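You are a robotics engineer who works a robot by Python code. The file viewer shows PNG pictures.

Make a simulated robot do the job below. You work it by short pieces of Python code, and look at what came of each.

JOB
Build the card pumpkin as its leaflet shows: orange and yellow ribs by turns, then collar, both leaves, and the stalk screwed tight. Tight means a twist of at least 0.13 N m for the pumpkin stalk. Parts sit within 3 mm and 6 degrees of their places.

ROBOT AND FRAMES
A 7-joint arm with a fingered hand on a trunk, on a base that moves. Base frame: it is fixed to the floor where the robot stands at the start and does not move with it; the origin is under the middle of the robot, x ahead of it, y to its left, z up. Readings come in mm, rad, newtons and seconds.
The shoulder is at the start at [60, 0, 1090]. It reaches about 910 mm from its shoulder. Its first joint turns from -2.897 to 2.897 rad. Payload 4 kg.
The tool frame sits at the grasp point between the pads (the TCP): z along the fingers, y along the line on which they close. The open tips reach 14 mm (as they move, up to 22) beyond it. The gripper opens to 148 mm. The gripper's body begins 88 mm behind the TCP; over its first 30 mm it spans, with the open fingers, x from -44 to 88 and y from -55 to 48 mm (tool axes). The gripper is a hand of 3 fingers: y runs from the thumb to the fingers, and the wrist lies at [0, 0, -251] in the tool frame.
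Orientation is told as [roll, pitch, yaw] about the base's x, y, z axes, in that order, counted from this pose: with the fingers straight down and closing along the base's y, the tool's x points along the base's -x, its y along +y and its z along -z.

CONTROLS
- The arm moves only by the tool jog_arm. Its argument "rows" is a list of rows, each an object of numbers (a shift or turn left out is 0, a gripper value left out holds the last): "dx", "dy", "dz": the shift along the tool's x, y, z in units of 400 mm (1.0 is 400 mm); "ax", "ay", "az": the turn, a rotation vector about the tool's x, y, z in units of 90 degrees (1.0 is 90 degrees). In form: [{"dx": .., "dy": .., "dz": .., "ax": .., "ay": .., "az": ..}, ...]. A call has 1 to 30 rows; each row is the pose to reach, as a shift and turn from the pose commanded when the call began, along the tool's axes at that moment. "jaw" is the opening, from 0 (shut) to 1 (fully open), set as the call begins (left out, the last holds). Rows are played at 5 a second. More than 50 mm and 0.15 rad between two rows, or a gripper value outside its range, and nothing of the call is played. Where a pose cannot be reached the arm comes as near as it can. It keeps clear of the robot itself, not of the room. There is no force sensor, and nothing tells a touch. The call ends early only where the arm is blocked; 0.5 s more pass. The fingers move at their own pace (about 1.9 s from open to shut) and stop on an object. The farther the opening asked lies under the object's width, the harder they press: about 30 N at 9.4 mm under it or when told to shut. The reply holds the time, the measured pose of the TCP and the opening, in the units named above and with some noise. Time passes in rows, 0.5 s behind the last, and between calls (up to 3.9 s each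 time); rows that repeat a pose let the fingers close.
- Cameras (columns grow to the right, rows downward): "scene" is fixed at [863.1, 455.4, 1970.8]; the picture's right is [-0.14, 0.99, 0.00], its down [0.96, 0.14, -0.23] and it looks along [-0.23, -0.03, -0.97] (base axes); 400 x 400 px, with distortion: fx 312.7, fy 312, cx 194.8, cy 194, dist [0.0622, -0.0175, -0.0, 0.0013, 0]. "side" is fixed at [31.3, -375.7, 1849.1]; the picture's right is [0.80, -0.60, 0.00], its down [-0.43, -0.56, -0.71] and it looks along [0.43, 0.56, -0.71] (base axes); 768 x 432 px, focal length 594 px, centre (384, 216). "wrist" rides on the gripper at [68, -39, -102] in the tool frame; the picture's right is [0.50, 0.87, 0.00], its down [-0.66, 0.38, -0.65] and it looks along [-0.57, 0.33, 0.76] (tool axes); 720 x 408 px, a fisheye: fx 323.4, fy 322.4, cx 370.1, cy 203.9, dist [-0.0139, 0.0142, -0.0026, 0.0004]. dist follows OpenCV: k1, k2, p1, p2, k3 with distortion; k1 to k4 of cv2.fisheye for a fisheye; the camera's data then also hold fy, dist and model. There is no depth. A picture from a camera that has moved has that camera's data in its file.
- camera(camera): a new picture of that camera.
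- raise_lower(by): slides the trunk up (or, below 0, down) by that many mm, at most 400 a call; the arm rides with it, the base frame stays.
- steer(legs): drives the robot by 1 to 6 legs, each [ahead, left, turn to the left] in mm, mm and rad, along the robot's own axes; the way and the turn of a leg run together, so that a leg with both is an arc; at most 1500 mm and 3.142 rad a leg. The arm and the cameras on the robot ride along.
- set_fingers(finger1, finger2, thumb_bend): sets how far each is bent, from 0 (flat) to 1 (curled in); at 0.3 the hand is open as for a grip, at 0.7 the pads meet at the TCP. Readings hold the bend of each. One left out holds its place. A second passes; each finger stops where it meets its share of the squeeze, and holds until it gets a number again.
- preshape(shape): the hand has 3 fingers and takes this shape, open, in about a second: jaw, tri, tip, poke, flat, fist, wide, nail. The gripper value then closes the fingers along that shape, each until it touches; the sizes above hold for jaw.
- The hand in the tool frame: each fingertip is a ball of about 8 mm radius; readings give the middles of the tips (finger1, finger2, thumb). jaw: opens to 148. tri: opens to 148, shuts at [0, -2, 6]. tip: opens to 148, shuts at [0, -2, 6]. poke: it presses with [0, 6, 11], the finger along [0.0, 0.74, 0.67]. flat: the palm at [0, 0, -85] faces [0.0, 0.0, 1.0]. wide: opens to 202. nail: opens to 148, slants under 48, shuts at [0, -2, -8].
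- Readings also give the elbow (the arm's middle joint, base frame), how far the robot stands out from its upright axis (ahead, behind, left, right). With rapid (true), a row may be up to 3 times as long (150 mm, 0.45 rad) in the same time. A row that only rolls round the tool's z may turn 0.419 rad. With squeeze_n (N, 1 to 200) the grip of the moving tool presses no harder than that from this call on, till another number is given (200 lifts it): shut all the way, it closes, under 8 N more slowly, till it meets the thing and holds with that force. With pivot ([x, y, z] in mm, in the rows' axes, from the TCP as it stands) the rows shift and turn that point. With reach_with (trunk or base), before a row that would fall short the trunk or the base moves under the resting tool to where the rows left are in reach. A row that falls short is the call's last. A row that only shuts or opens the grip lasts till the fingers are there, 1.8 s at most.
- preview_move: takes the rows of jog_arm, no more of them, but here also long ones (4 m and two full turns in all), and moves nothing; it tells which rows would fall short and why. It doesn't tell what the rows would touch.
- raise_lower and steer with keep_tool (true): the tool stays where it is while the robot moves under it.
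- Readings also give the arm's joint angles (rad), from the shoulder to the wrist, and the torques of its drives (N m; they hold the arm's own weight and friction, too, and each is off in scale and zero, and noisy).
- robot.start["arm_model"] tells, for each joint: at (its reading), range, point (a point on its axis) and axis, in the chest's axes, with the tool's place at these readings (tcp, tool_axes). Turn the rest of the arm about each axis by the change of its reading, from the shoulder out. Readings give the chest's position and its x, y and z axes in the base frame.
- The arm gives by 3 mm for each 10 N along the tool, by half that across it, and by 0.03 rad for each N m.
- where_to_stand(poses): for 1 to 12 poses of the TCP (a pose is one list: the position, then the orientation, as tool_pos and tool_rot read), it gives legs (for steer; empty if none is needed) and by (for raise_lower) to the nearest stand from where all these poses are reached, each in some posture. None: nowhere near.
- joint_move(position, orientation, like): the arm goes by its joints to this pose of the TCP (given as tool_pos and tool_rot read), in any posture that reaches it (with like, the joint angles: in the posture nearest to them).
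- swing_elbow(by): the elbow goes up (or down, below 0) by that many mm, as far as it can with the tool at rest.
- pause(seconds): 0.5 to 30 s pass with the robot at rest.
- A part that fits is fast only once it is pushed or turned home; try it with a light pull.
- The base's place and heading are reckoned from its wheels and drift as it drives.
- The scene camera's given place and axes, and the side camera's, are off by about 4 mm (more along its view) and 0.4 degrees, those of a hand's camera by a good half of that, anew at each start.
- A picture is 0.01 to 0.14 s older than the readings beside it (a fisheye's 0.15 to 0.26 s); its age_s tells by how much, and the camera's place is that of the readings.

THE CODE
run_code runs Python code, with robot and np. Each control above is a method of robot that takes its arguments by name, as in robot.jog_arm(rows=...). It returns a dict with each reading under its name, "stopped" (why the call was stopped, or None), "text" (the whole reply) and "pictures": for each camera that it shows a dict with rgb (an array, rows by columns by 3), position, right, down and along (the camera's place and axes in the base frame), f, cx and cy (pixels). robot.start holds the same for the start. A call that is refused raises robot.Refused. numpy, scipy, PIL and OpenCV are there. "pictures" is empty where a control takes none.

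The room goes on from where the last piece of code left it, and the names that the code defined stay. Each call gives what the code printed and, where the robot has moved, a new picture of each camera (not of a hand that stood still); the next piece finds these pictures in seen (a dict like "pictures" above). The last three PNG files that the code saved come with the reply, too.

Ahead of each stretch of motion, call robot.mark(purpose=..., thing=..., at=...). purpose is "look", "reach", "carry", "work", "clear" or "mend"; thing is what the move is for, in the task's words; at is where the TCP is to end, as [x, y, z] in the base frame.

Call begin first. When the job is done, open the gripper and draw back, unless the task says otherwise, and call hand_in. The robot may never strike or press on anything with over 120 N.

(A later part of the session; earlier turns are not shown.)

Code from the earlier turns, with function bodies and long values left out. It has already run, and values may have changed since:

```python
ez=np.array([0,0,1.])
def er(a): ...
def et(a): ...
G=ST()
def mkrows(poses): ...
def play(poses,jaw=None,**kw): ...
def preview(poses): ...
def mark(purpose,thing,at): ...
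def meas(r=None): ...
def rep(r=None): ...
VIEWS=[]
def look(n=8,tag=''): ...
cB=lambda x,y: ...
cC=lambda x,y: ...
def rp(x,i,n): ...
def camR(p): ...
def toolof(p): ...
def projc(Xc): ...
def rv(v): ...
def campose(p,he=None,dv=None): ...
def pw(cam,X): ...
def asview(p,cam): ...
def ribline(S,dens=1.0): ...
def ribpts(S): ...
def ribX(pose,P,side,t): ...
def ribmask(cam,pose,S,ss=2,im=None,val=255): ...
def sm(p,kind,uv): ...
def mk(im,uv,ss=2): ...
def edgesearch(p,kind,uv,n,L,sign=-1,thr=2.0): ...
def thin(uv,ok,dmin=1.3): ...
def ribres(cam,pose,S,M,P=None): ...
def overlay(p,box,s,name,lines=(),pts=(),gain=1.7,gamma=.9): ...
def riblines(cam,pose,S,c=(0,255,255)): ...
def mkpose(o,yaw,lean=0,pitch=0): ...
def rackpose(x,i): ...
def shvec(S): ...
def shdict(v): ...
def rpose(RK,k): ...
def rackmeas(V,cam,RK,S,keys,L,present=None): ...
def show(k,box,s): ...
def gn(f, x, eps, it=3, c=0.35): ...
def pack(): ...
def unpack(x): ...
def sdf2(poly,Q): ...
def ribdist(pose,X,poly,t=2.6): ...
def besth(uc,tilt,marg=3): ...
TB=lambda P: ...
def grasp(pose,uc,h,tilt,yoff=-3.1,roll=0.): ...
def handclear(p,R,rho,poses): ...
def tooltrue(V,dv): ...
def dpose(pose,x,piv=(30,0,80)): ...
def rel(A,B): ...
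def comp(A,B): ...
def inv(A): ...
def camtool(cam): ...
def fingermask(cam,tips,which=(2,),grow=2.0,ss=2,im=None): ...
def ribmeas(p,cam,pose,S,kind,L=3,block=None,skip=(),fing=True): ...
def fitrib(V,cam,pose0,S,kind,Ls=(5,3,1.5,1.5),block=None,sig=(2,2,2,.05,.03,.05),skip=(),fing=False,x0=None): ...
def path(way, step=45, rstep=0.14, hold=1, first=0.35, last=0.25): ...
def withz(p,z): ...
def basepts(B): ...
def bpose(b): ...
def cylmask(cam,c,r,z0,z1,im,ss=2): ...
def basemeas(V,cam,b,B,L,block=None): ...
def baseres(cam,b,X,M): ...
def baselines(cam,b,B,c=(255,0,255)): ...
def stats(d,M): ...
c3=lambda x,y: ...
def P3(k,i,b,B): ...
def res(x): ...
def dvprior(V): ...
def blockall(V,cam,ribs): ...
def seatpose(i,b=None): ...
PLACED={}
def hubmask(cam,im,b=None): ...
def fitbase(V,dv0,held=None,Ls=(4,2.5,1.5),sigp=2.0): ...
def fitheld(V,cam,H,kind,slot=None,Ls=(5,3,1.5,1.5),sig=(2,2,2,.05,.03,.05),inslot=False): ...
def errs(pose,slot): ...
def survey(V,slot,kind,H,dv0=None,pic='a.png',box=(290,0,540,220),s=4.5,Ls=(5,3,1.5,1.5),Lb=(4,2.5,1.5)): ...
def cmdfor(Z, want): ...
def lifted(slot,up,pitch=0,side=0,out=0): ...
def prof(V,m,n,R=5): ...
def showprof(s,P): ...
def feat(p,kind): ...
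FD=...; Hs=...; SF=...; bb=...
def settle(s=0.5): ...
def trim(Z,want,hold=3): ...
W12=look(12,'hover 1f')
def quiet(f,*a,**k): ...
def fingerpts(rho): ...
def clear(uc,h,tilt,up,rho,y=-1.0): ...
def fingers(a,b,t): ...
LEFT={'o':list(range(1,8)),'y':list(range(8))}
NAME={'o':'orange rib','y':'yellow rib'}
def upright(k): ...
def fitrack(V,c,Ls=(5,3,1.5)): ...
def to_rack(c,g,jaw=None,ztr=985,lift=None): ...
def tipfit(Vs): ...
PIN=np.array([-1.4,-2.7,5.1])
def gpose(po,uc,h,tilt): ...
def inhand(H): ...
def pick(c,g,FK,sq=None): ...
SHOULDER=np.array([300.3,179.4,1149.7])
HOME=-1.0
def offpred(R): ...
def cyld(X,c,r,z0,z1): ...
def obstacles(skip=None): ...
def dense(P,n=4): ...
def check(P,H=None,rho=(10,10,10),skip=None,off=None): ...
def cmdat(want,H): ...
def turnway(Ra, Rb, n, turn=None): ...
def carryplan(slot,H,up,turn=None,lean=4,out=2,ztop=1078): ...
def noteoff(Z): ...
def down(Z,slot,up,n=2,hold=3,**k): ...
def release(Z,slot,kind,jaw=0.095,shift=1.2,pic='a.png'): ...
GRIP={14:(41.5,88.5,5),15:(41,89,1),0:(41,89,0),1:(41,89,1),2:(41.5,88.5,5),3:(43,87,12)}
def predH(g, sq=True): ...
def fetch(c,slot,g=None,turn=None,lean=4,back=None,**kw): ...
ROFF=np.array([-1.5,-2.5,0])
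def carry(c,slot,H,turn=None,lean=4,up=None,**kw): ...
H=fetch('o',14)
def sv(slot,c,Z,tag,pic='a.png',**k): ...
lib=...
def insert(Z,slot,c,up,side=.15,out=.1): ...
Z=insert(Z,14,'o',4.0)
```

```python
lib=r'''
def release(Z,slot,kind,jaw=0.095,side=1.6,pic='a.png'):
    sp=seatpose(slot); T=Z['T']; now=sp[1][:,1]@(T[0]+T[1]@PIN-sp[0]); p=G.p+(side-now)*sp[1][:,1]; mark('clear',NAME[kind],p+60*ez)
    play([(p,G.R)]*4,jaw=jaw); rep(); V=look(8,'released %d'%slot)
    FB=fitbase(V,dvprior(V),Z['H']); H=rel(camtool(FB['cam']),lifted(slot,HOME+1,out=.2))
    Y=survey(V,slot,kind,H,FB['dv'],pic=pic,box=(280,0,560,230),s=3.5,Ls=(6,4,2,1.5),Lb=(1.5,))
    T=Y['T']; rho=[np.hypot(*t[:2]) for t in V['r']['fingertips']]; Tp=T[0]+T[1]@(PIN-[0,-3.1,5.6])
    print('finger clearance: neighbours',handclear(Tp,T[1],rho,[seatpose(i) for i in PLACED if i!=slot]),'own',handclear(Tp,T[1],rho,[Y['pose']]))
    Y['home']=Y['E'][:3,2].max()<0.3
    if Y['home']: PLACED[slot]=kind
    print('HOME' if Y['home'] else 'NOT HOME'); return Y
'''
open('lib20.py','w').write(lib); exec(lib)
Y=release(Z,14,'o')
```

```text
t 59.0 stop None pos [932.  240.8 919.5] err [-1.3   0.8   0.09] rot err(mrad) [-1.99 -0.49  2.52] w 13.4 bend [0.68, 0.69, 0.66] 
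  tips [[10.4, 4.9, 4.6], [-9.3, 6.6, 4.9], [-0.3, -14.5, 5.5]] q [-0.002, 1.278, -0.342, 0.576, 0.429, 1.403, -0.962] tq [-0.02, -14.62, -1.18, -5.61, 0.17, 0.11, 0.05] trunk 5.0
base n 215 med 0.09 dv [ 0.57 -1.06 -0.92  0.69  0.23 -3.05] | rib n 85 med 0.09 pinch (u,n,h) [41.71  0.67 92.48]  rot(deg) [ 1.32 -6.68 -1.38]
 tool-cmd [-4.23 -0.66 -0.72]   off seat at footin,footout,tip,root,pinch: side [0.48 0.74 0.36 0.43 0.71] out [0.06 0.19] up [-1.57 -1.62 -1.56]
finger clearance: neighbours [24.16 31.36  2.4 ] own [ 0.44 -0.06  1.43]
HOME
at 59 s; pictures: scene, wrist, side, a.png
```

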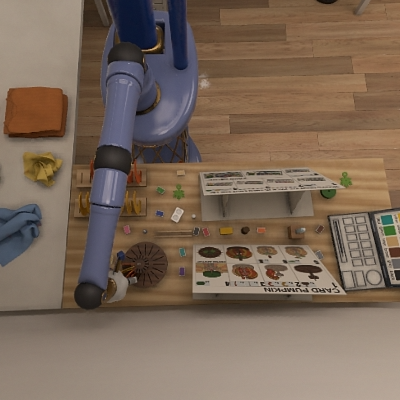

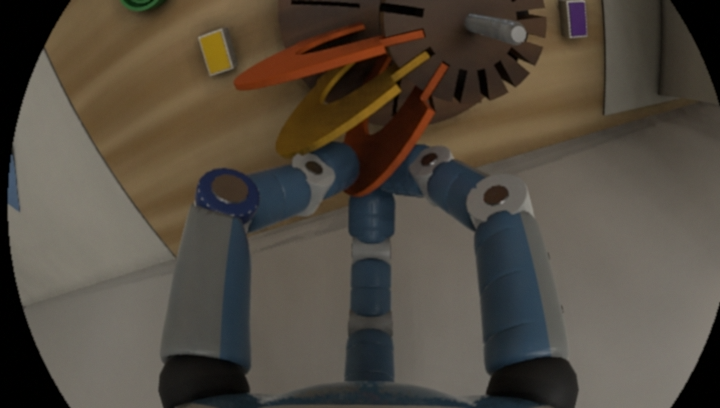

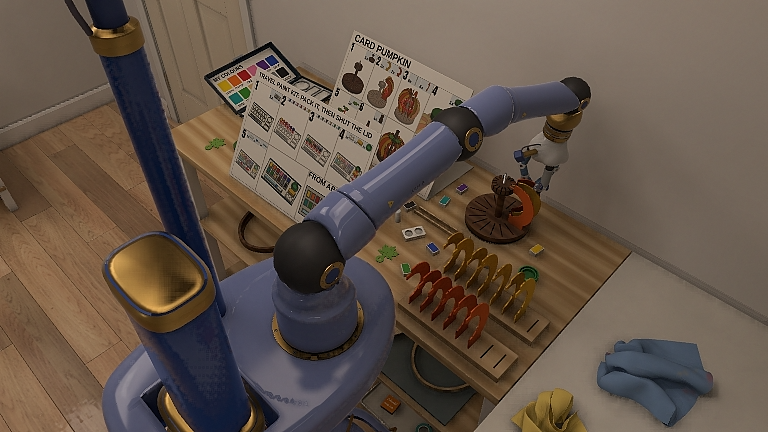

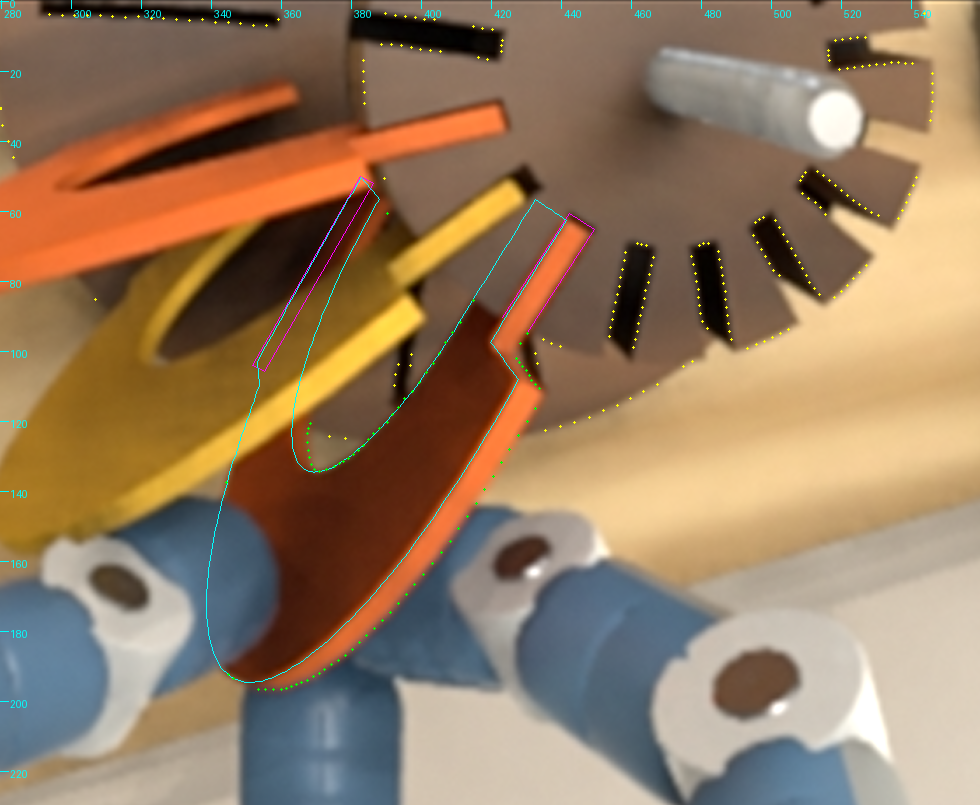

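```python
lib=r'''
def predH(g):
    u=mkpose([0,0,0],0); T=gpose(u,*g); H=rel(T,u); return dpose(H,np.array([0.,2.1,2.2,0,np.radians(-1.0),0]),(g[0],0,g[1]))
def reachof(slot,g,up=18):
    p,R=cmdat(lifted(slot,up),predH(g)); return np.linalg.norm(p-251*R[:,2]-SHOULDER)
def fetch(c,slot,g=None,back=None,ztr=985):
    g=g or GRIP[slot]; k=(c,LEFT[c][0]); p,R=gpose(upright(k),*g); pre=p+42*ez-ROFF
    mark('reach',NAME[c],p)
    w1=withz(G.p,max(ztr,G.p[2]+10)); w2=withz(pre,ztr); Rs=turnway(G.R,R,3,back); way=[(w1,G.R,18)]+[(w1+(w2-w1)*j/3,Rs[j-1],0) for j in(1,2)]+[(w2,R,30),(pre,R)]
    P=path(way,hold=3,first=.08); w,re=check(P,None,(15,15,15)); t=robot.preview_move(rows=mkrows(P[:30]))['text']
    assert t.startswith('every row'),t
    r=play(P); V=look(8,'pre %s%d'%k); FK=fitrack(V,c); assert FK['sc']>80 and np.abs(FK['T'][0]-V['cmd'][0]-ROFF).max()<4.5
    pick(c,g,FK); LEFT[c].pop(0); return predH(g)
'''
open('lib21.py','w').write(lib); exec(lib); ROFF=np.array([-2.3,-3.2,-.5])
print(inhand(predH((41,89,0))))
for s in(15,0,1,2,3): print(s,[(t,round(reachof(s,(41,89,t)))) for t in(-2,-1,0,1,3,5,10,15)])
GRIP[15]=(41,89,0)
H=fetch('y',15); Z=carry('y',15,H,lean=6)
```

```text
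pinch (u,n,h) [40.96 -2.1  86.8 ]  rot(deg) [-0. -1. -0.]
15 [(-2, 642), (-1, 646), (0, 650), (1, 654), (3, 662), (5, 670), (10, 691), (15, 711)]
0 [(-2, 647), (-1, 651), (0, 656), (1, 660), (3, 669), (5, 678), (10, 700), (15, 721)]
1 [(-2, 642), (-1, 647), (0, 651), (1, 655), (3, 664), (5, 672), (10, 693), (15, 714)]
2 [(-2, 629), (-1, 633), (0, 636), (1, 640), (3, 647), (5, 654), (10, 672), (15, 689)]
3 [(-2, 609), (-1, 611), (0, 614), (1, 616), (3, 621), (5, 626), (10, 638), (15, 650)]
rows 15 reach 657 {('hand', 'placed'): (1.0, 931), ('hand', 'hub'): (19.2, 919), ('hand', 'rack'): (10.4, 952)}
rack fit: own inliers 150 n 337 med 0.18 leans [ 2.98 -1.54 -1.56  1.31] tool-cmd [-2.82 -2.84 -2.75] [-5.84  1.42 -2.25]
t 64.6 stop None pos [714.3  47.  911.7] err [-0.29 -1.47 -1.83] rot err(mrad) [3.55 5.97 3.38] w 3.9 bend [0.71, 0.71, 0.68] 
  tips [[5.2, 3.1, 4.8], [-6.1, 3.1, 4.3], [0.0, -10.0, 4.1]] q [0.264, 0.616, -0.244, 1.927, 0.25, 0.634, -2.253] tq [-0.36, -9.71, -0.91, -4.1, 0.05, -0.06, 0.06] trunk 5.0
rows 20 reach 650 {('hand', 'rack'): (-0.5, 913), ('hand', 'hub'): (21.2, 933), ('rib', 'rack'): (16.5, 1042), ('rib', 'hub'): (6.0, 933), ('hand', 'placed'): (6.3, 933), ('rib', 'placed'): (7.5, 933)}
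t 68.9 stop None pos [941.9 260.7 935. ] err [ 1.57 -3.7   1.14] rot err(mrad) [-1.92  1.67  1.55] w 4.1 bend [0.71, 0.71, 0.68] 
  tips [[4.3, 3.9, 3.9], [-5.6, 4.1, 4.3], [0.0, -8.4, 5.0]] q [-0.045, 1.225, -0.234, 0.607, 0.23, 1.337, -1.257] tq [-0.41, -14.73, -0.77, -6.09, 0.02, 0.1, 0.07] trunk 5.0
base n 200 med 0.10 dv [ 0.31 -1.42 -1.73  1.31  0.52 -0.66] | rib n 124 med 0.18 pinch (u,n,h) [39.65 -1.83 88.68]  rot(deg) [ 0.49 -0.6   1.25]
 tool-cmd [-2.34 -4.98 -0.24]   off seat at footin,footout,tip,root,pinch: side [-3.35 -4.21 -1.56 -1.79 -2.81] out [2.02 2.51] up [17.45 17.28 17.49]
at 69 s; pictures: scene, wrist, side, a.png
```

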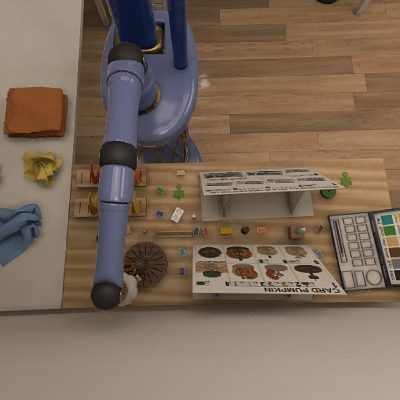

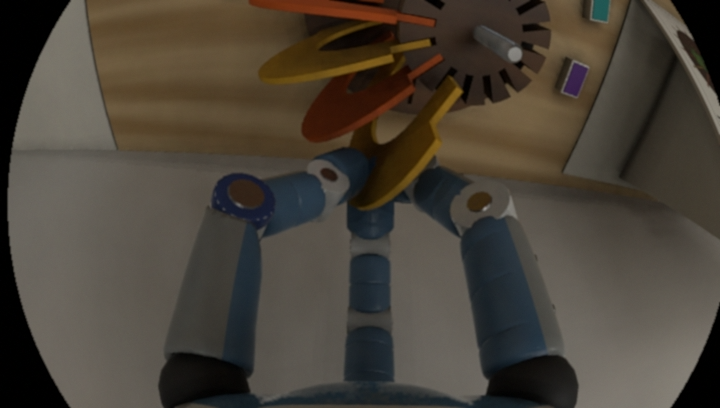

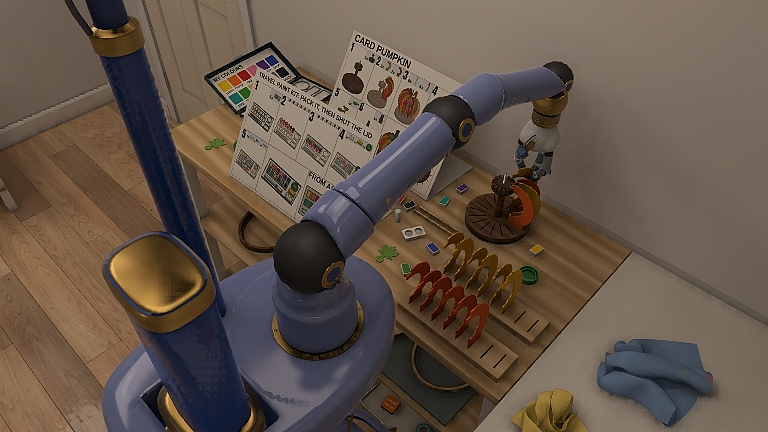

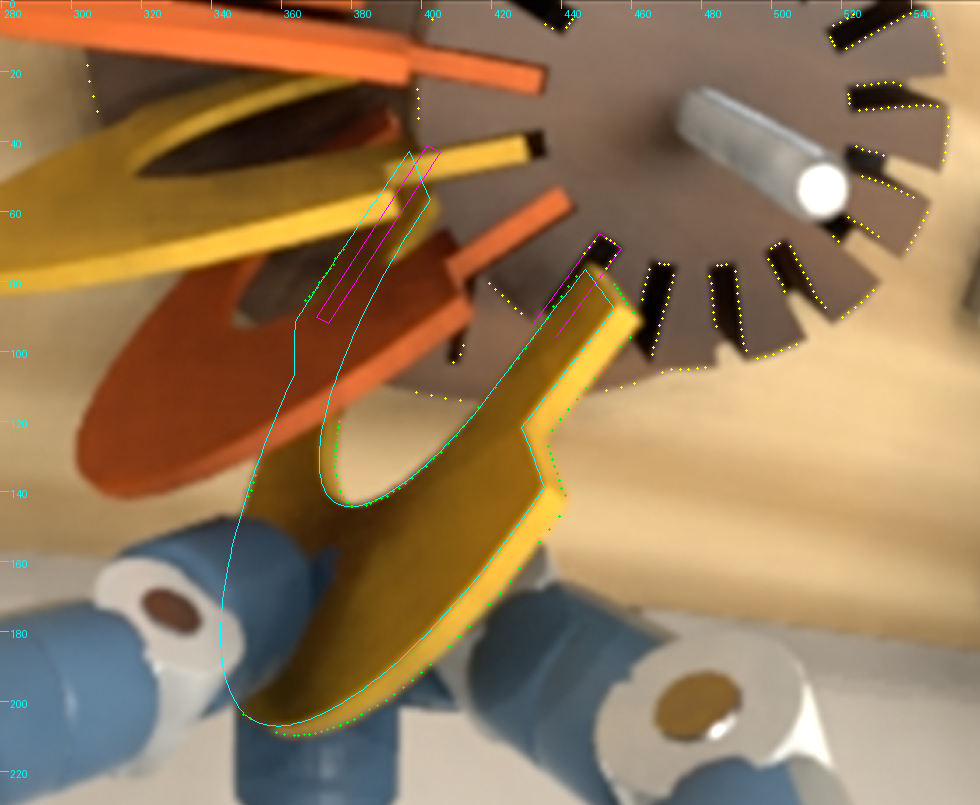

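```python
lib=r'''
def aligned(Z,ts=0.9,to=1.5):
    E=Z['E']; return np.abs(E[:4,1]-.15).max()<ts and abs(E[0,0]-.1)<to and abs(E[2,0]-.1)<to+.7
def place(Z,slot,c,up,**rel_kw):
    for j in range(3):
        if aligned(Z,*((.7,1.2) if j==0 and Z['E'][0,2]>FD+4 else (.9+.15*j,1.5))): break
        down(Z,slot,FD+1.8,n=1,side=.15,out=.1); Z=sv(slot,c,Z,'trim')
    else:
        if not aligned(Z,1.2,1.7): print('not aligned'); return Z
    Z=insert(Z,slot,c,up)
    if Z['in']: return release(Z,slot,c,**rel_kw)
    return Z
'''
open('lib22.py','w').write(lib); exec(lib)
print(Z['FB']['sd']*[1,1,1,1e3,1e3,1e3,1,1])
Z=place(Z,15,'y',5.0)
```

```text
[0.15 0.14 0.13 1.09 1.   1.33 0.4  0.04]
move [-1.72  3.41 -3.28] [12.38 -7.84 21.47]
base n 192 med 0.09 dv [ 0.01 -1.57 -1.18  0.92  0.2   1.25] | rib n 116 med 0.22 pinch (u,n,h) [39.87 -1.64 88.38]  rot(deg) [ 0.48 -0.39  1.21]
 tool-cmd [-3.06 -4.16 -0.69]   off seat at footin,footout,tip,root,pinch: side [0.48 0.35 0.76 0.72 0.57] out [-1.52 -1.13] up [13.98 13.84 14.03]
move [ 1.06 -0.73  0.08] [ 1.22 -4.1   3.2 ]
base n 191 med 0.11 dv [-0.5   0.72 -1.28  0.96  0.21  1.8 ] | rib n 111 med 0.21 pinch (u,n,h) [39.56 -1.92 88.63]  rot(deg) [ 0.3  -0.94  1.29]
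 tool-cmd [-3.01 -3.29 -0.43]   off seat at footin,footout,tip,root,pinch: side [2.15 2.23 1.15 1.17 1.33] out [1.3  0.17] up [13.52 13.95 13.37]
move [-0.35 -1.06 -0.08] [-6.08 12.58 -2.01]
base n 192 med 0.10 dv [-0.05 -0.52 -0.61  0.7  -0.72  0.68] | rib n 106 med 0.15 pinch (u,n,h) [40.35 -1.22 87.6 ]  rot(deg) [ 0.17 -0.21  1.35]
 tool-cmd [-3.54 -3.94 -1.14]   off seat at footin,footout,tip,root,pinch: side [-0.9  -0.88 -1.35 -1.35 -1.3 ] out [-2.63 -0.91] up [14.82 14.18 15.03]
not aligned
at 72 s; pictures: scene, wrist, side, a.png
```

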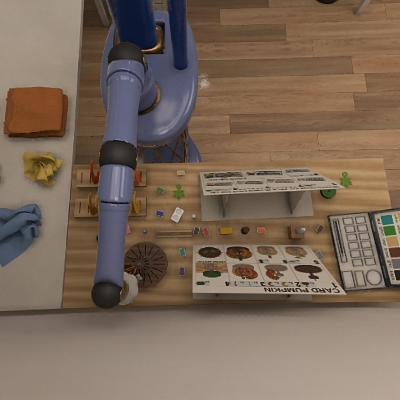

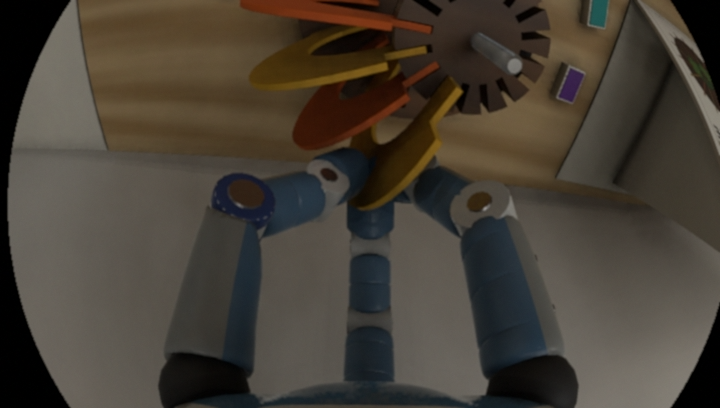

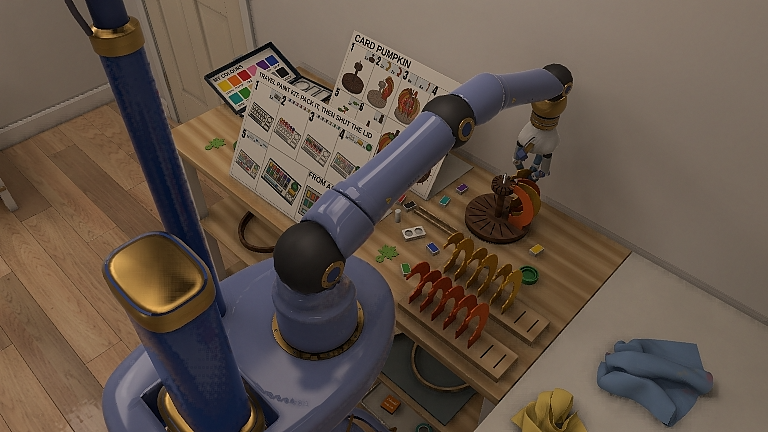

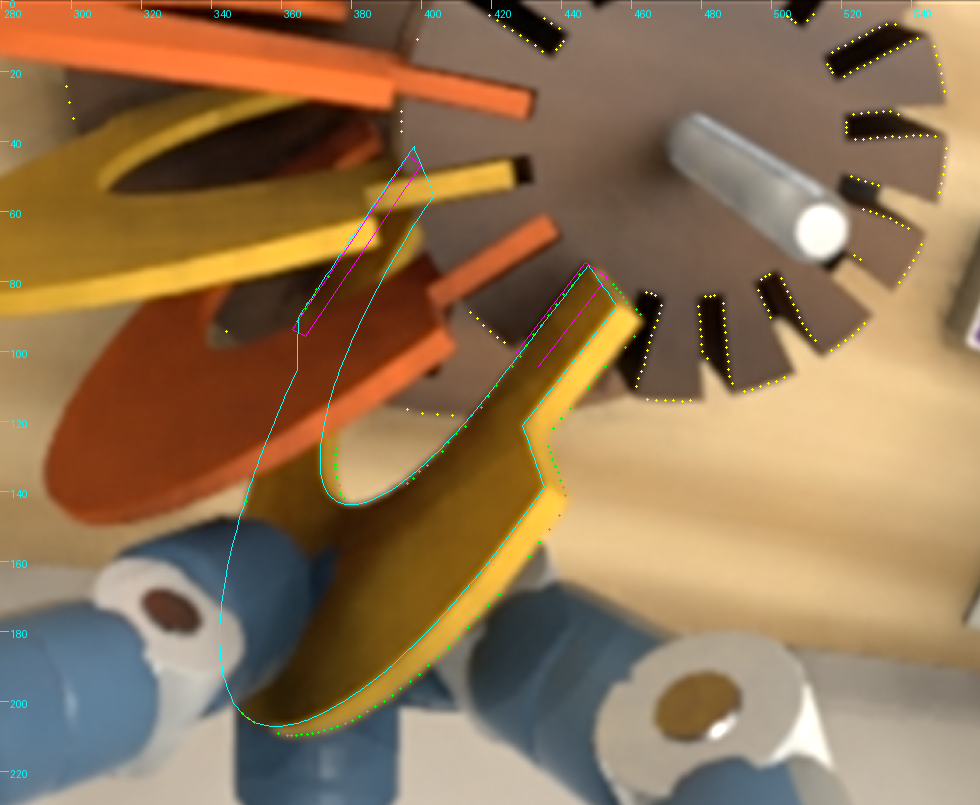

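```python
lib=r'''
def ribmeas(p,cam,pose,S,kind,L=3,block=None,skip=(),fing=True):
    P,T,N,E=ribpts(S); o,R=pose; C=R.T@(cam[0]-o); near=np.sign(C[1])
    nu=np.c_[T[:,1],-T[:,0]]; vis=((C[[0,2]]-P)*nu).sum(1)>0; side=np.where(vis,-near,near)
    uv=pw(cam,ribX(pose,P,side,S['t'])); tg=pw(cam,ribX(pose,P+.2*T,side,S['t']))-uv; tg/=np.linalg.norm(tg,axis=1,keepdims=True)+1e-12
    n=np.c_[tg[:,1],-tg[:,0]]; w=pw(cam,ribX(pose,P+.2*nu,side,S['t']))-uv; n*=np.sign((n*w).sum(1))[:,None]
    M=ribmask(cam,pose,S)
    ok=(E>0)&~np.isin(N,skip)&(mk(M,uv+1.2*n)==0)&(mk(M,uv+3*n)==0)
    for sg in(-1,1): ok&=mk(M,uv-1.0*n+sg*1.3*tg)>0
    if block is not None: ok&=(mk(block,uv+3*n)==0)&(mk(block,uv)==0)&(mk(block,uv-1.5*n)==0)
    ok=thin(uv,ok); d,g,b,fin,fout=edgesearch(p,kind,uv,n,L,-1,1.5); m=uv+d[:,None]*n
    ok&=g&(fout<0.55*fin+2)&(fin>7); lum=np.zeros(len(uv),bool)
    if USELUM and L<2.6:
        # where brightness has one clean step near the colour edge, it is the sharper of the two
        d2,g2,b2,fi,fo=edgesearch(p,'l',m,n,1.3,0,2.5); m2=m+d2[:,None]*n
        a,b_,c,e=[sm(p,'l',m2+k*n) for k in(-3,-1.75,1.75,3)]; st=c-b_
        lum=g2&(np.abs(st)>7)&(np.abs(e-c)<.3*np.abs(st))&(np.abs(b_-a)<.3*np.abs(st)); m=np.where(lum[:,None],m2,m)
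    if fing:
        for k in(-2,0,2,3.5): ok&=sm(p,'f',m+k*n)<.5
    return dict(i=np.nonzero(ok)[0],side=side[ok],m=m[ok],n=n[ok],d=d[ok],name=N[ok],lum=lum[ok])
USELUM=True
'''
open('lib23.py','w').write(lib); exec(lib)
Vs=VIEWS[-4:]
for USELUM in(False,True):
    print('lum',USELUM); ZZ=[survey(V,15,'y',Z['H'],pic=None) for V in Vs]
    for Zk in ZZ[:2]: M=Zk['FR']['M']; print(stats(Zk['FR']['d'],M),M['lum'].sum())
print('first rib'); PL=dict(PLACED); PLACED.clear()
for USELUM in(False,True):
    Zk=survey(W12,12,'o',Hs[2],pic=None); print(stats(Zk['FR']['d'],Zk['FR']['M']),Zk['FR']['M']['lum'].sum())
PLACED.update(PL)
Zk=ZZ[-1]; M=Zk['FR']['M']; overlay(Vs[-1],(330,30,480,220),6,'a.png',riblines(Zk['FB']['cam'],Zk['pose'],SF),[(M['m'][M['lum']],(0,255,0)),(M['m'][~M['lum']],(255,0,0))],gain=2.1)
```

```text
lum False
base n 200 med 0.10 dv [ 0.31 -1.42 -1.73  1.31  0.52 -0.66] | rib n 126 med 0.18 pinch (u,n,h) [39.53 -1.92 88.82]  rot(deg) [ 0.52 -0.71  1.25]
 tool-cmd [-2.34 -4.98 -0.24]   off seat at footin,footout,tip,root,pinch: side [-3.31 -4.17 -1.48 -1.71 -2.72] out [2.33 2.62] up [17.23 17.14 17.25]
base n 190 med 0.09 dv [ 0.01 -1.56 -1.19  0.91  0.18  1.24] | rib n 121 med 0.19 pinch (u,n,h) [40.19 -1.33 87.9 ]  rot(deg) [ 0.38 -0.16  1.27]
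 tool-cmd [-3.06 -4.16 -0.69]   off seat at footin,footout,tip,root,pinch: side [0.39 0.22 0.5  0.45 0.27] out [-2.24 -1.42] up [14.63 14.33 14.73]
base n 188 med 0.11 dv [-0.5   0.72 -1.28  0.97  0.21  1.82] | rib n 116 med 0.25 pinch (u,n,h) [40.15 -1.39 87.87]  rot(deg) [ 0.29 -0.37  1.29]
 tool-cmd [-3.01 -3.29 -0.44]   off seat at footin,footout,tip,root,pinch: side [1.62 1.71 0.61 0.63 0.8 ] out [-0.28 -0.36] up [14.66 14.69 14.64]
base n 192 med 0.10 dv [-0.04 -0.52 -0.61  0.7  -0.72  0.68] | rib n 115 med 0.19 pinch (u,n,h) [40.29 -1.28 87.68]  rot(deg) [ 0.2  -0.28  1.35]
 tool-cmd [-3.54 -3.94 -1.14]   off seat at footin,footout,tip,root,pinch: side [-0.88 -0.86 -1.29 -1.29 -1.24] out [-2.44 -0.86] up [14.69 14.1  14.88]
{'fbot': (13, -0.18, 0.27), 'in': (37, 0.11, 0.33), 'out': (41, 0.04, 0.25), 'step': (8, 0.06, 0.28), 'tbot': (10, 0.0, 0.43), 'tip': (7, -1.58, 0.17), 'ttop': (10, 0.01, 0.25)} 0
{'fbot': (9, -0.06, 0.25), 'in': (37, 0.4, 0.49), 'out': (41, 0.05, 0.26), 'step': (8, 0.06, 0.11), 'tbot': (10, -0.3, 0.38), 'tip': (6, -0.93, 0.53), 'ttop': (10, -0.0, 0.57)} 0
lum True
base n 198 med 0.10 dv [ 0.31 -1.42 -1.73  1.32  0.52 -0.69] | rib n 130 med 0.16 pinch (u,n,h) [40.52 -1.13 87.28]  rot(deg) [ 0.27 -0.05  1.09]
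 tool-cmd [-2.34 -4.98 -0.24]   off seat at footin,footout,tip,root,pinch: side [-3.71 -4.47 -2.4  -2.6  -3.47] out [0.18 1.71] up [19.27 18.71 19.44]
base n 190 med 0.09 dv [ 0.01 -1.56 -1.19  0.91  0.18  1.24] | rib n 123 med 0.14 pinch (u,n,h) [40.45 -1.19 87.4 ]  rot(deg) [ 0.3  -0.04  1.09]
 tool-cmd [-3.06 -4.16 -0.69]   off seat at footin,footout,tip,root,pinch: side [0.24 0.2  0.16 0.15 0.12] out [-2.7  -1.66] up [15.23 14.83 15.35]
base n 188 med 0.11 dv [-0.5   0.71 -1.29  1.06  0.19  1.88] | rib n 117 med 0.15 pinch (u,n,h) [40.46 -1.16 87.31]  rot(deg) [ 0.23 -0.13  1.17]
 tool-cmd [-3.01 -3.29 -0.44]   off seat at footin,footout,tip,root,pinch: side [1.41 1.59 0.25 0.29 0.56] out [-1.02 -0.64] up [15.38 15.24 15.43]
base n 192 med 0.10 dv [-0.04 -0.52 -0.61  0.7  -0.72  0.68] | rib n 116 med 0.14 pinch (u,n,h) [40.49 -1.18 87.31]  rot(deg) [ 0.16 -0.13  1.18]
 tool-cmd [-3.54 -3.94 -1.14]   off seat at footin,footout,tip,root,pinch: side [-1.04 -0.9  -1.56 -1.52 -1.34] out [-2.9  -1.03] up [15.18 14.48 15.4 ]
{'fbot': (12, -0.05, 0.25), 'in': (39, 0.12, 0.24), 'out': (43, 0.06, 0.19), 'step': (8, 0.21, 0.24), 'tbot': (10, 0.03, 0.29), 'tip': (8, -0.4, 0.18), 'ttop': (10, 0.03, 0.28)} 94
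{'fbot': (10, -0.04, 0.33), 'in': (37, 0.08, 0.25), 'out': (41, 0.07, 0.18), 'step': (8, 0.07, 0.1), 'tbot': (10, -0.03, 0.17), 'tip': (7, -0.33, 0.35), 'ttop': (10, -0.01, 0.4)} 97
first rib
base n 381 med 0.08 dv [-0.2  -2.26 -0.72  0.85 -0.72  1.75] | rib n 192 med 0.10 pinch (u,n,h) [40.68 -2.44 86.62]  rot(deg) [-0.56 -1.16  1.45]
 tool-cmd [-2.71  0.8  -0.56]   off seat at footin,footout,tip,root,pinch: side [-0.92 -0.85 -0.52 -0.5  -0.46] out [0.85 1.05] up [12.69 12.61 12.71]
{'fbot': (33, -0.04, 0.09), 'fout': (6, -0.12, 0.08), 'in': (62, -0.09, 0.15), 'out': (55, -0.02, 0.15), 'step': (8, -0.04, 0.07), 'tbot': (10, -0.25, 0.07), 'tip': (8, 0.05, 0.3), 'ttop': (10, -0.2, 0.21)} 0
base n 381 med 0.08 dv [-0.2  -2.26 -0.72  0.85 -0.72  1.75] | rib n 193 med 0.13 pinch (u,n,h) [40.64 -2.46 86.64]  rot(deg) [-0.58 -1.34  1.47]
 tool-cmd [-2.71  0.8  -0.56]   off seat at footin,footout,tip,root,pinch: side [-0.86 -0.8  -0.49 -0.47 -0.44] out [1.2  1.07] up [12.54 12.58 12.52]
{'fbot': (34, 0.03, 0.14), 'fout': (6, -0.01, 0.13), 'in': (62, 0.05, 0.23), 'out': (55, 0.02, 0.3), 'step': (8, -0.24, 0.29), 'tbot': (10, -0.08, 0.16), 'tip': (8, 0.45, 0.64), 'ttop': (10, -0.25, 0.28)} 158
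at 72 s; pictures: a.png
```

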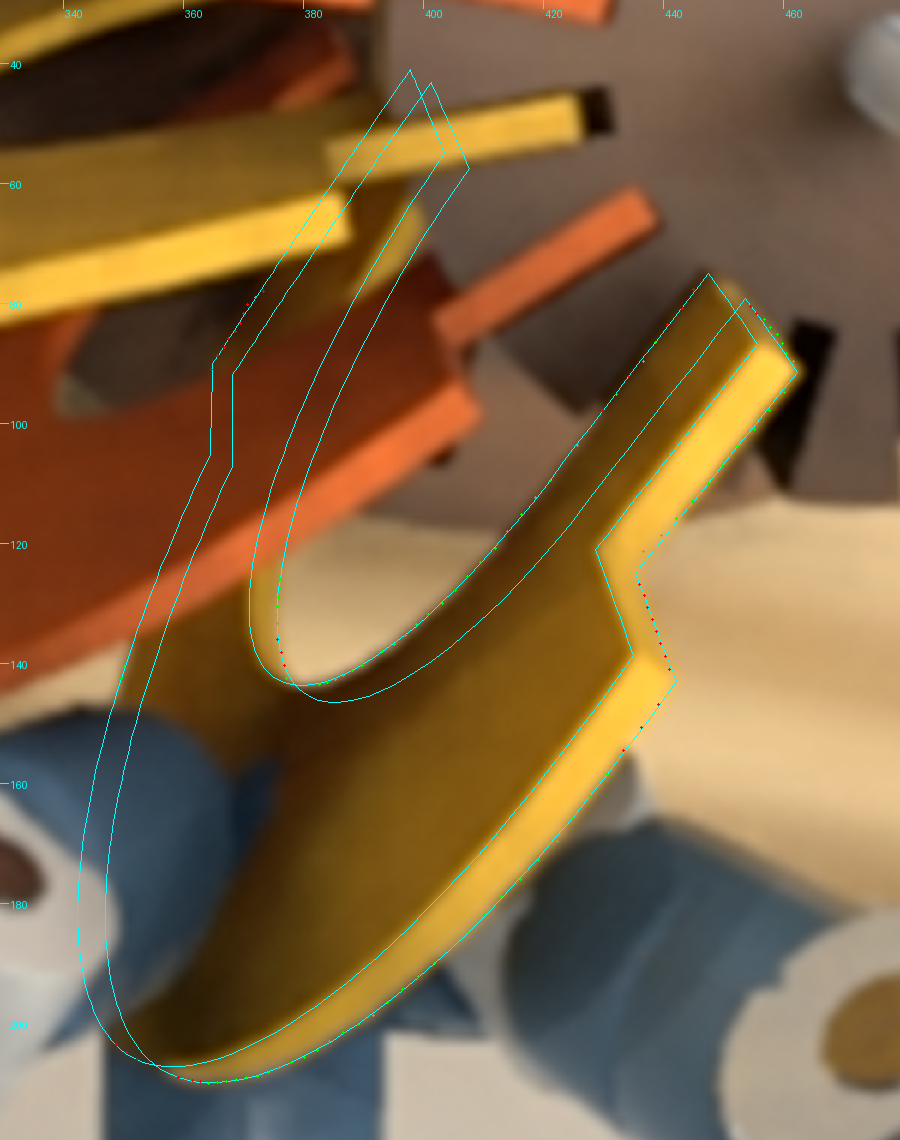

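```python
USELUM=True; Z=ZZ[-1]
Z=place(Z,15,'y',5.0)
```

```text
move [ 1.53  1.16 -0.56] [ -8.75 -15.75  -3.33]
base n 195 med 0.10 dv [-1.02 -2.13 -1.23  0.54  0.47  0.05] | rib n 125 med 0.16 pinch (u,n,h) [40.49 -1.14 87.34]  rot(deg) [0.31 0.03 1.11]
 tool-cmd [-4.31 -3.76 -0.56]   off seat at footin,footout,tip,root,pinch: side [-0.33 -0.47  0.29  0.26  0.08] out [-0.95 -0.69] up [14.57 14.47 14.6 ]
t 73.9 stop None pos [942.4 265.1 919.6] err [ 0.77 -1.94 -0.99] rot err(mrad) [-3.1  -3.93  2.89] w 4.1 bend [0.71, 0.71, 0.68] 
  tips [[4.3, 3.9, 3.9], [-5.6, 4.1, 4.3], [0.0, -8.4, 5.0]] q [-0.058, 1.21, -0.227, 0.688, 0.227, 1.251, -1.281] tq [-0.18, -14.92, -0.78, -6.06, 0.02, 0.0, 0.05] trunk 5.0
base n 180 med 0.08 dv [-0.2  -2.19 -0.7   0.31 -0.09  0.6 ] | rib n 84 med 0.12 pinch (u,n,h) [40.33 -1.27 87.55]  rot(deg) [ 0.37 -0.07  1.13]
 tool-cmd [-3.49 -3.5  -1.67]   off seat at footin,footout,tip,root,pinch: side [0.25 0.45 0.49 0.54 0.74] out [1.72 0.95] up [3.44 3.73 3.34]
IN
t 75.2 stop None pos [942.  267.7 919.6] err [-0.17 -1.4  -0.99] rot err(mrad) [-3.37 -0.78  4.89] w 14.1 bend [0.7, 0.7, 0.65] 
  tips [[7.9, 6.0, 4.7], [-9.5, 6.0, 3.6], [-0.3, -14.8, 5.0]] q [-0.059, 1.216, -0.225, 0.672, 0.227, 1.26, -1.278] tq [-0.22, -14.86, -1.01, -5.82, 0.0, 0.03, 0.05] trunk 5.0
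base n 177 med 0.11 dv [-1.03 -1.78 -1.29  0.5   0.58 -1.76] | rib n 87 med 0.10 pinch (u,n,h) [40.24  0.63 88.42]  rot(deg) [0.42 0.13 0.57]
 tool-cmd [-3.27 -3.25 -1.91]   off seat at footin,footout,tip,root,pinch: side [0.3  0.86 0.54 0.69 1.25] out [1.71 1.24] up [2.45 2.62 2.39]
finger clearance: neighbours [23.77 31.78  1.97] own [-0.69  0.15  1.77]
NOT HOME
at 75 s; pictures: scene, wrist, side, a.png
```

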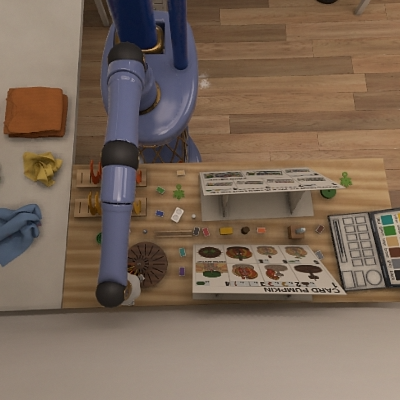

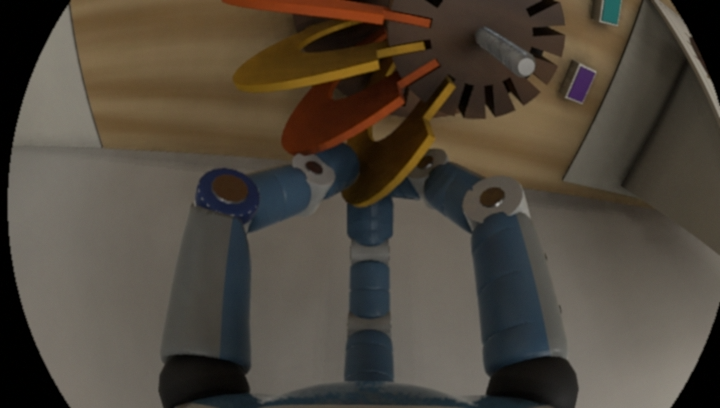

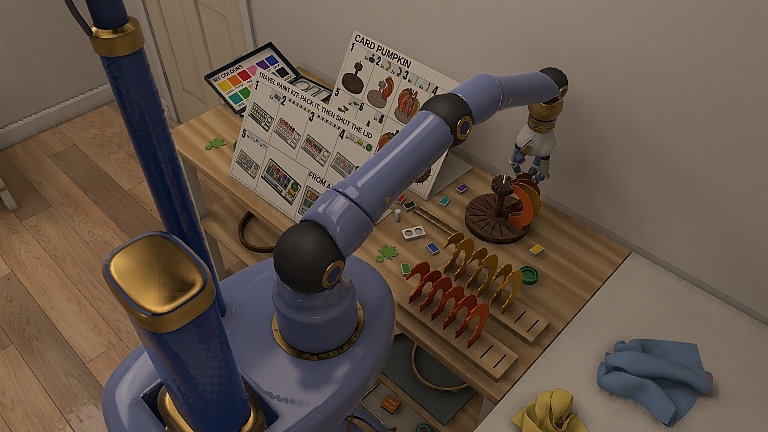

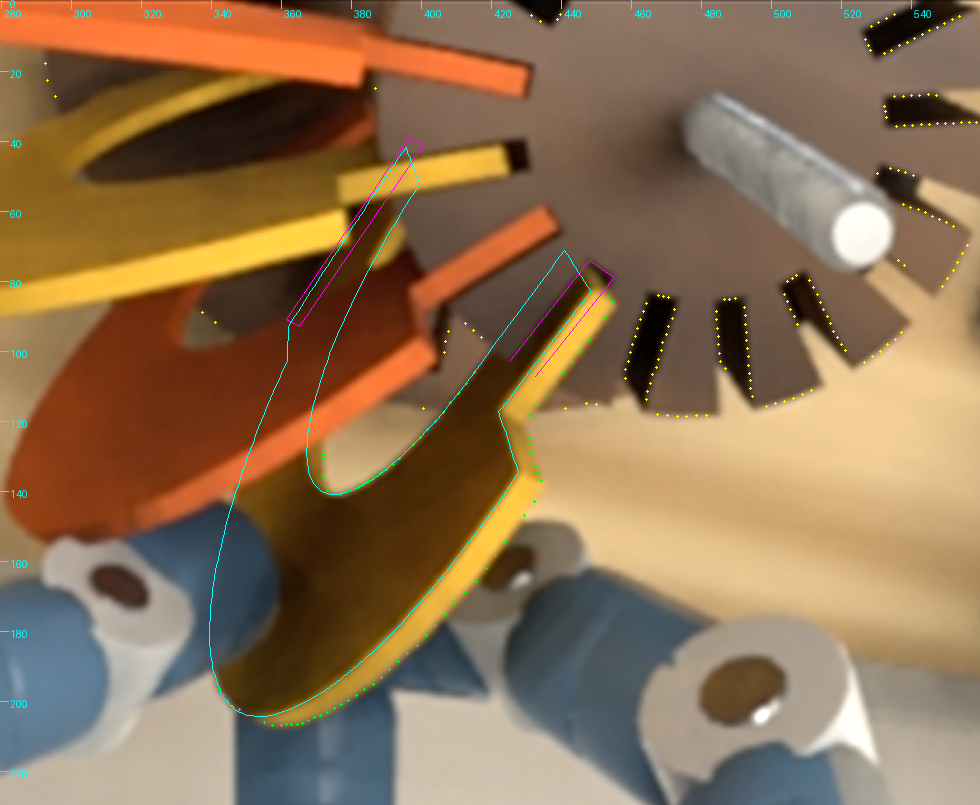

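```python
lib=r'''
def homecheck(slot,kind,Z,pic='a.png'):
    V=look(8,'released %d'%slot); FB=fitbase(V,dvprior(V),Z['H']); H=rel(camtool(FB['cam']),lifted(slot,HOME+1.5,out=.2))
    Y=survey(V,slot,kind,H,FB['dv'],pic=pic,box=(280,0,560,230),s=3.5,Ls=(6,4,2,1.5),Lb=(1.5,))
    T=Y['T']; rho=[np.hypot(*t[:2]) for t in V['r']['fingertips']]; Tp=T[0]+T[1]@(PIN-[0,-3.1,5.6])
    print('finger clearance: neighbours',handclear(Tp,T[1],rho,[seatpose(i) for i in PLACED if i!=slot]),'own',handclear(Tp,T[1],rho,[Y['pose']]))
    Y['home']=Y['E'][:3,2].max()<0.3
    if Y['home']: PLACED[slot]=kind
    print('HOME' if Y['home'] else 'NOT HOME'); return Y
def release(Z,slot,kind,jaw=0.10,side=1.4,n=7):
    sp=seatpose(slot); T=Z['T']; now=sp[1][:,1]@(T[0]+T[1]@PIN-sp[0]); p=G.p+(side-now)*sp[1][:,1]; mark('clear',NAME[kind],p+60*ez)
    play([(p,G.R)]*n,jaw=jaw); rep(); return homecheck(slot,kind,Z)
'''
open('lib24.py','w').write(lib); exec(lib)
settle(0.7); rep(); Z=homecheck(15,'y',Z)
```

```text
t 75.9 stop None pos [942.  267.5 919.6] err [-0.17 -1.6  -0.99] rot err(mrad) [-3.37 -0.78  4.89] w 14.0 bend [0.66, 0.67, 0.66] 
  tips [[12.0, 6.8, 5.5], [-12.7, 6.6, 5.5], [-0.3, -15.2, 6.2]] q [-0.059, 1.216, -0.225, 0.672, 0.227, 1.26, -1.278] tq [-0.27, -14.78, -0.97, -5.9, 0.07, -0.05, 0.02] trunk 5.0
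base n 169 med 0.10 dv [-0.85 -1.88 -0.7   1.07  0.97 -1.52] | rib n 72 med 0.13 pinch (u,n,h) [40.89  0.83 93.63]  rot(deg) [ 0.38 -0.08  0.6 ]
 tool-cmd [-3.13 -3.39 -1.34]   off seat at footin,footout,tip,root,pinch: side [0.12 0.66 0.23 0.38 0.92] out [1.6  0.78] up [-2.33 -2.03 -2.44]
finger clearance: neighbours [24.15 34.24  1.96] own [1.4  2.04 1.97]
HOME
at 76 s; pictures: scene, wrist, side, a.png
```

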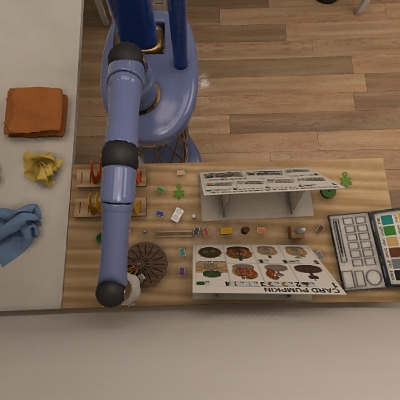

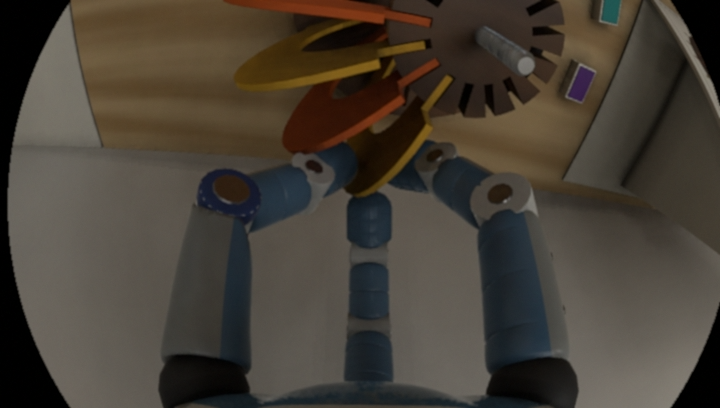

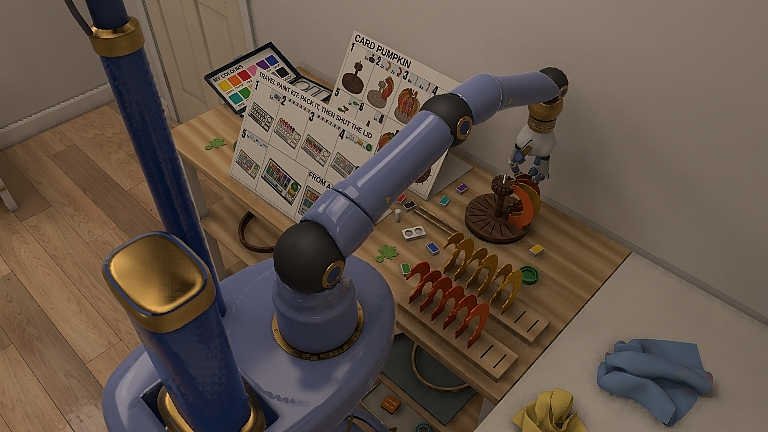

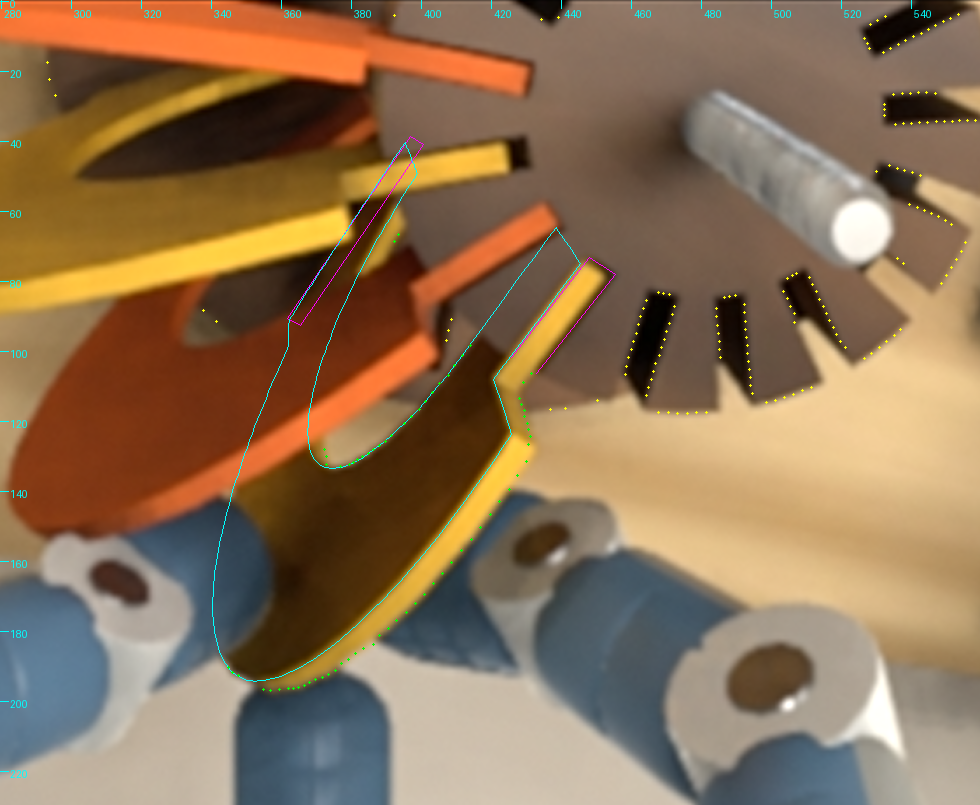

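```python
lib=r'''
def carryplan(slot,H,up,turn=None,lean=4,out=2,ztop=1078,side=1.5):
    pT,RT=cmdat(lifted(slot,up),H); a=bb[3]+slot*np.pi/8; L=lambda d:rv(-et(a)*np.radians(d))@RT
    Rtop=L(lean); q=pT+out*er(a)+side*et(a); top=withz(q,ztop); w1=withz(G.p,1062)
    way=[(withz(G.p,G.p[2]+14),G.R,3),(w1,G.R,40)]; Rs=turnway(G.R,Rtop,3,turn)
    for j in(1,2): way.append((w1+(top-w1)*j/3,Rs[j-1],0))
    way+=[(top,Rtop,26),(withz(q,978),L(2.5),15),(pT,RT)]
    return path(way,hold=3,first=.12,last=.2)
'''
open('lib25.py','w').write(lib); exec(lib)
noteoff(Z); GRIP[0]=(41.5,89,-1)
H=fetch('o',0); Z=carry('o',0,H,lean=6)
```

```text
rows 17 reach 650 {('hand', 'placed'): (1.3, 920), ('hand', 'hub'): (14.2, 920), ('hand', 'rack'): (10.2, 952)}
rack fit: own inliers 147 n 341 med 0.18 leans [3.21 2.07 1.98 1.92] tool-cmd [-4.73 -1.82 -0.51] [-4.66  3.68 -4.17]
t 82.0 stop None pos [600.4  62.5 910.7] err [ 1.76  0.91 -0.57] rot err(mrad) [-2.64 -2.64  3.05] w 4.8 bend [0.71, 0.71, 0.69] 
  tips [[3.9, 4.2, 3.9], [-5.4, 3.6, 3.6], [-0.1, -8.2, 4.1]] q [0.312, 0.398, -0.241, 2.365, 0.281, 0.382, -2.377] tq [-0.37, -6.99, -0.53, -2.8, 0.1, 0.01, 0.08] trunk 5.0
rows 22 reach 652 {('hand', 'rack'): (8.7, 912), ('hand', 'hub'): (21.1, 933), ('rib', 'rack'): (25.1, 1064), ('rib', 'hub'): (6.1, 933), ('hand', 'placed'): (6.5, 933), ('rib', 'placed'): (7.6, 933)}
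t 86.5 stop None pos [941.3 294.7 934.3] err [-0.49  0.52  0.82] rot err(mrad) [-1.02 -0.15 -1.54] w 4.8 bend [0.71, 0.71, 0.69] 
  tips [[3.9, 4.2, 3.9], [-5.4, 3.6, 3.6], [-0.1, -8.2, 4.1]] q [-0.066, 1.225, -0.131, 0.599, 0.131, 1.321, -1.564] tq [-0.33, -15.06, -0.6, -5.9, 0.02, -0.03, 0.02] trunk 5.0
base n 176 med 0.09 dv [-1.59 -0.71 -0.76  0.87  0.78  1.62] | rib n 140 med 0.17 pinch (u,n,h) [44.01 -1.74 85.95]  rot(deg) [0.78 0.62 0.91]
 tool-cmd [-3.96 -2.72  0.31]   off seat at footin,footout,tip,root,pinch: side [1.56 0.79 3.17 2.96 2.04] out [-4.71 -3.7 ] up [20.59 20.23 20.7 ]
at 87 s; pictures: scene, wrist, side, a.png
```

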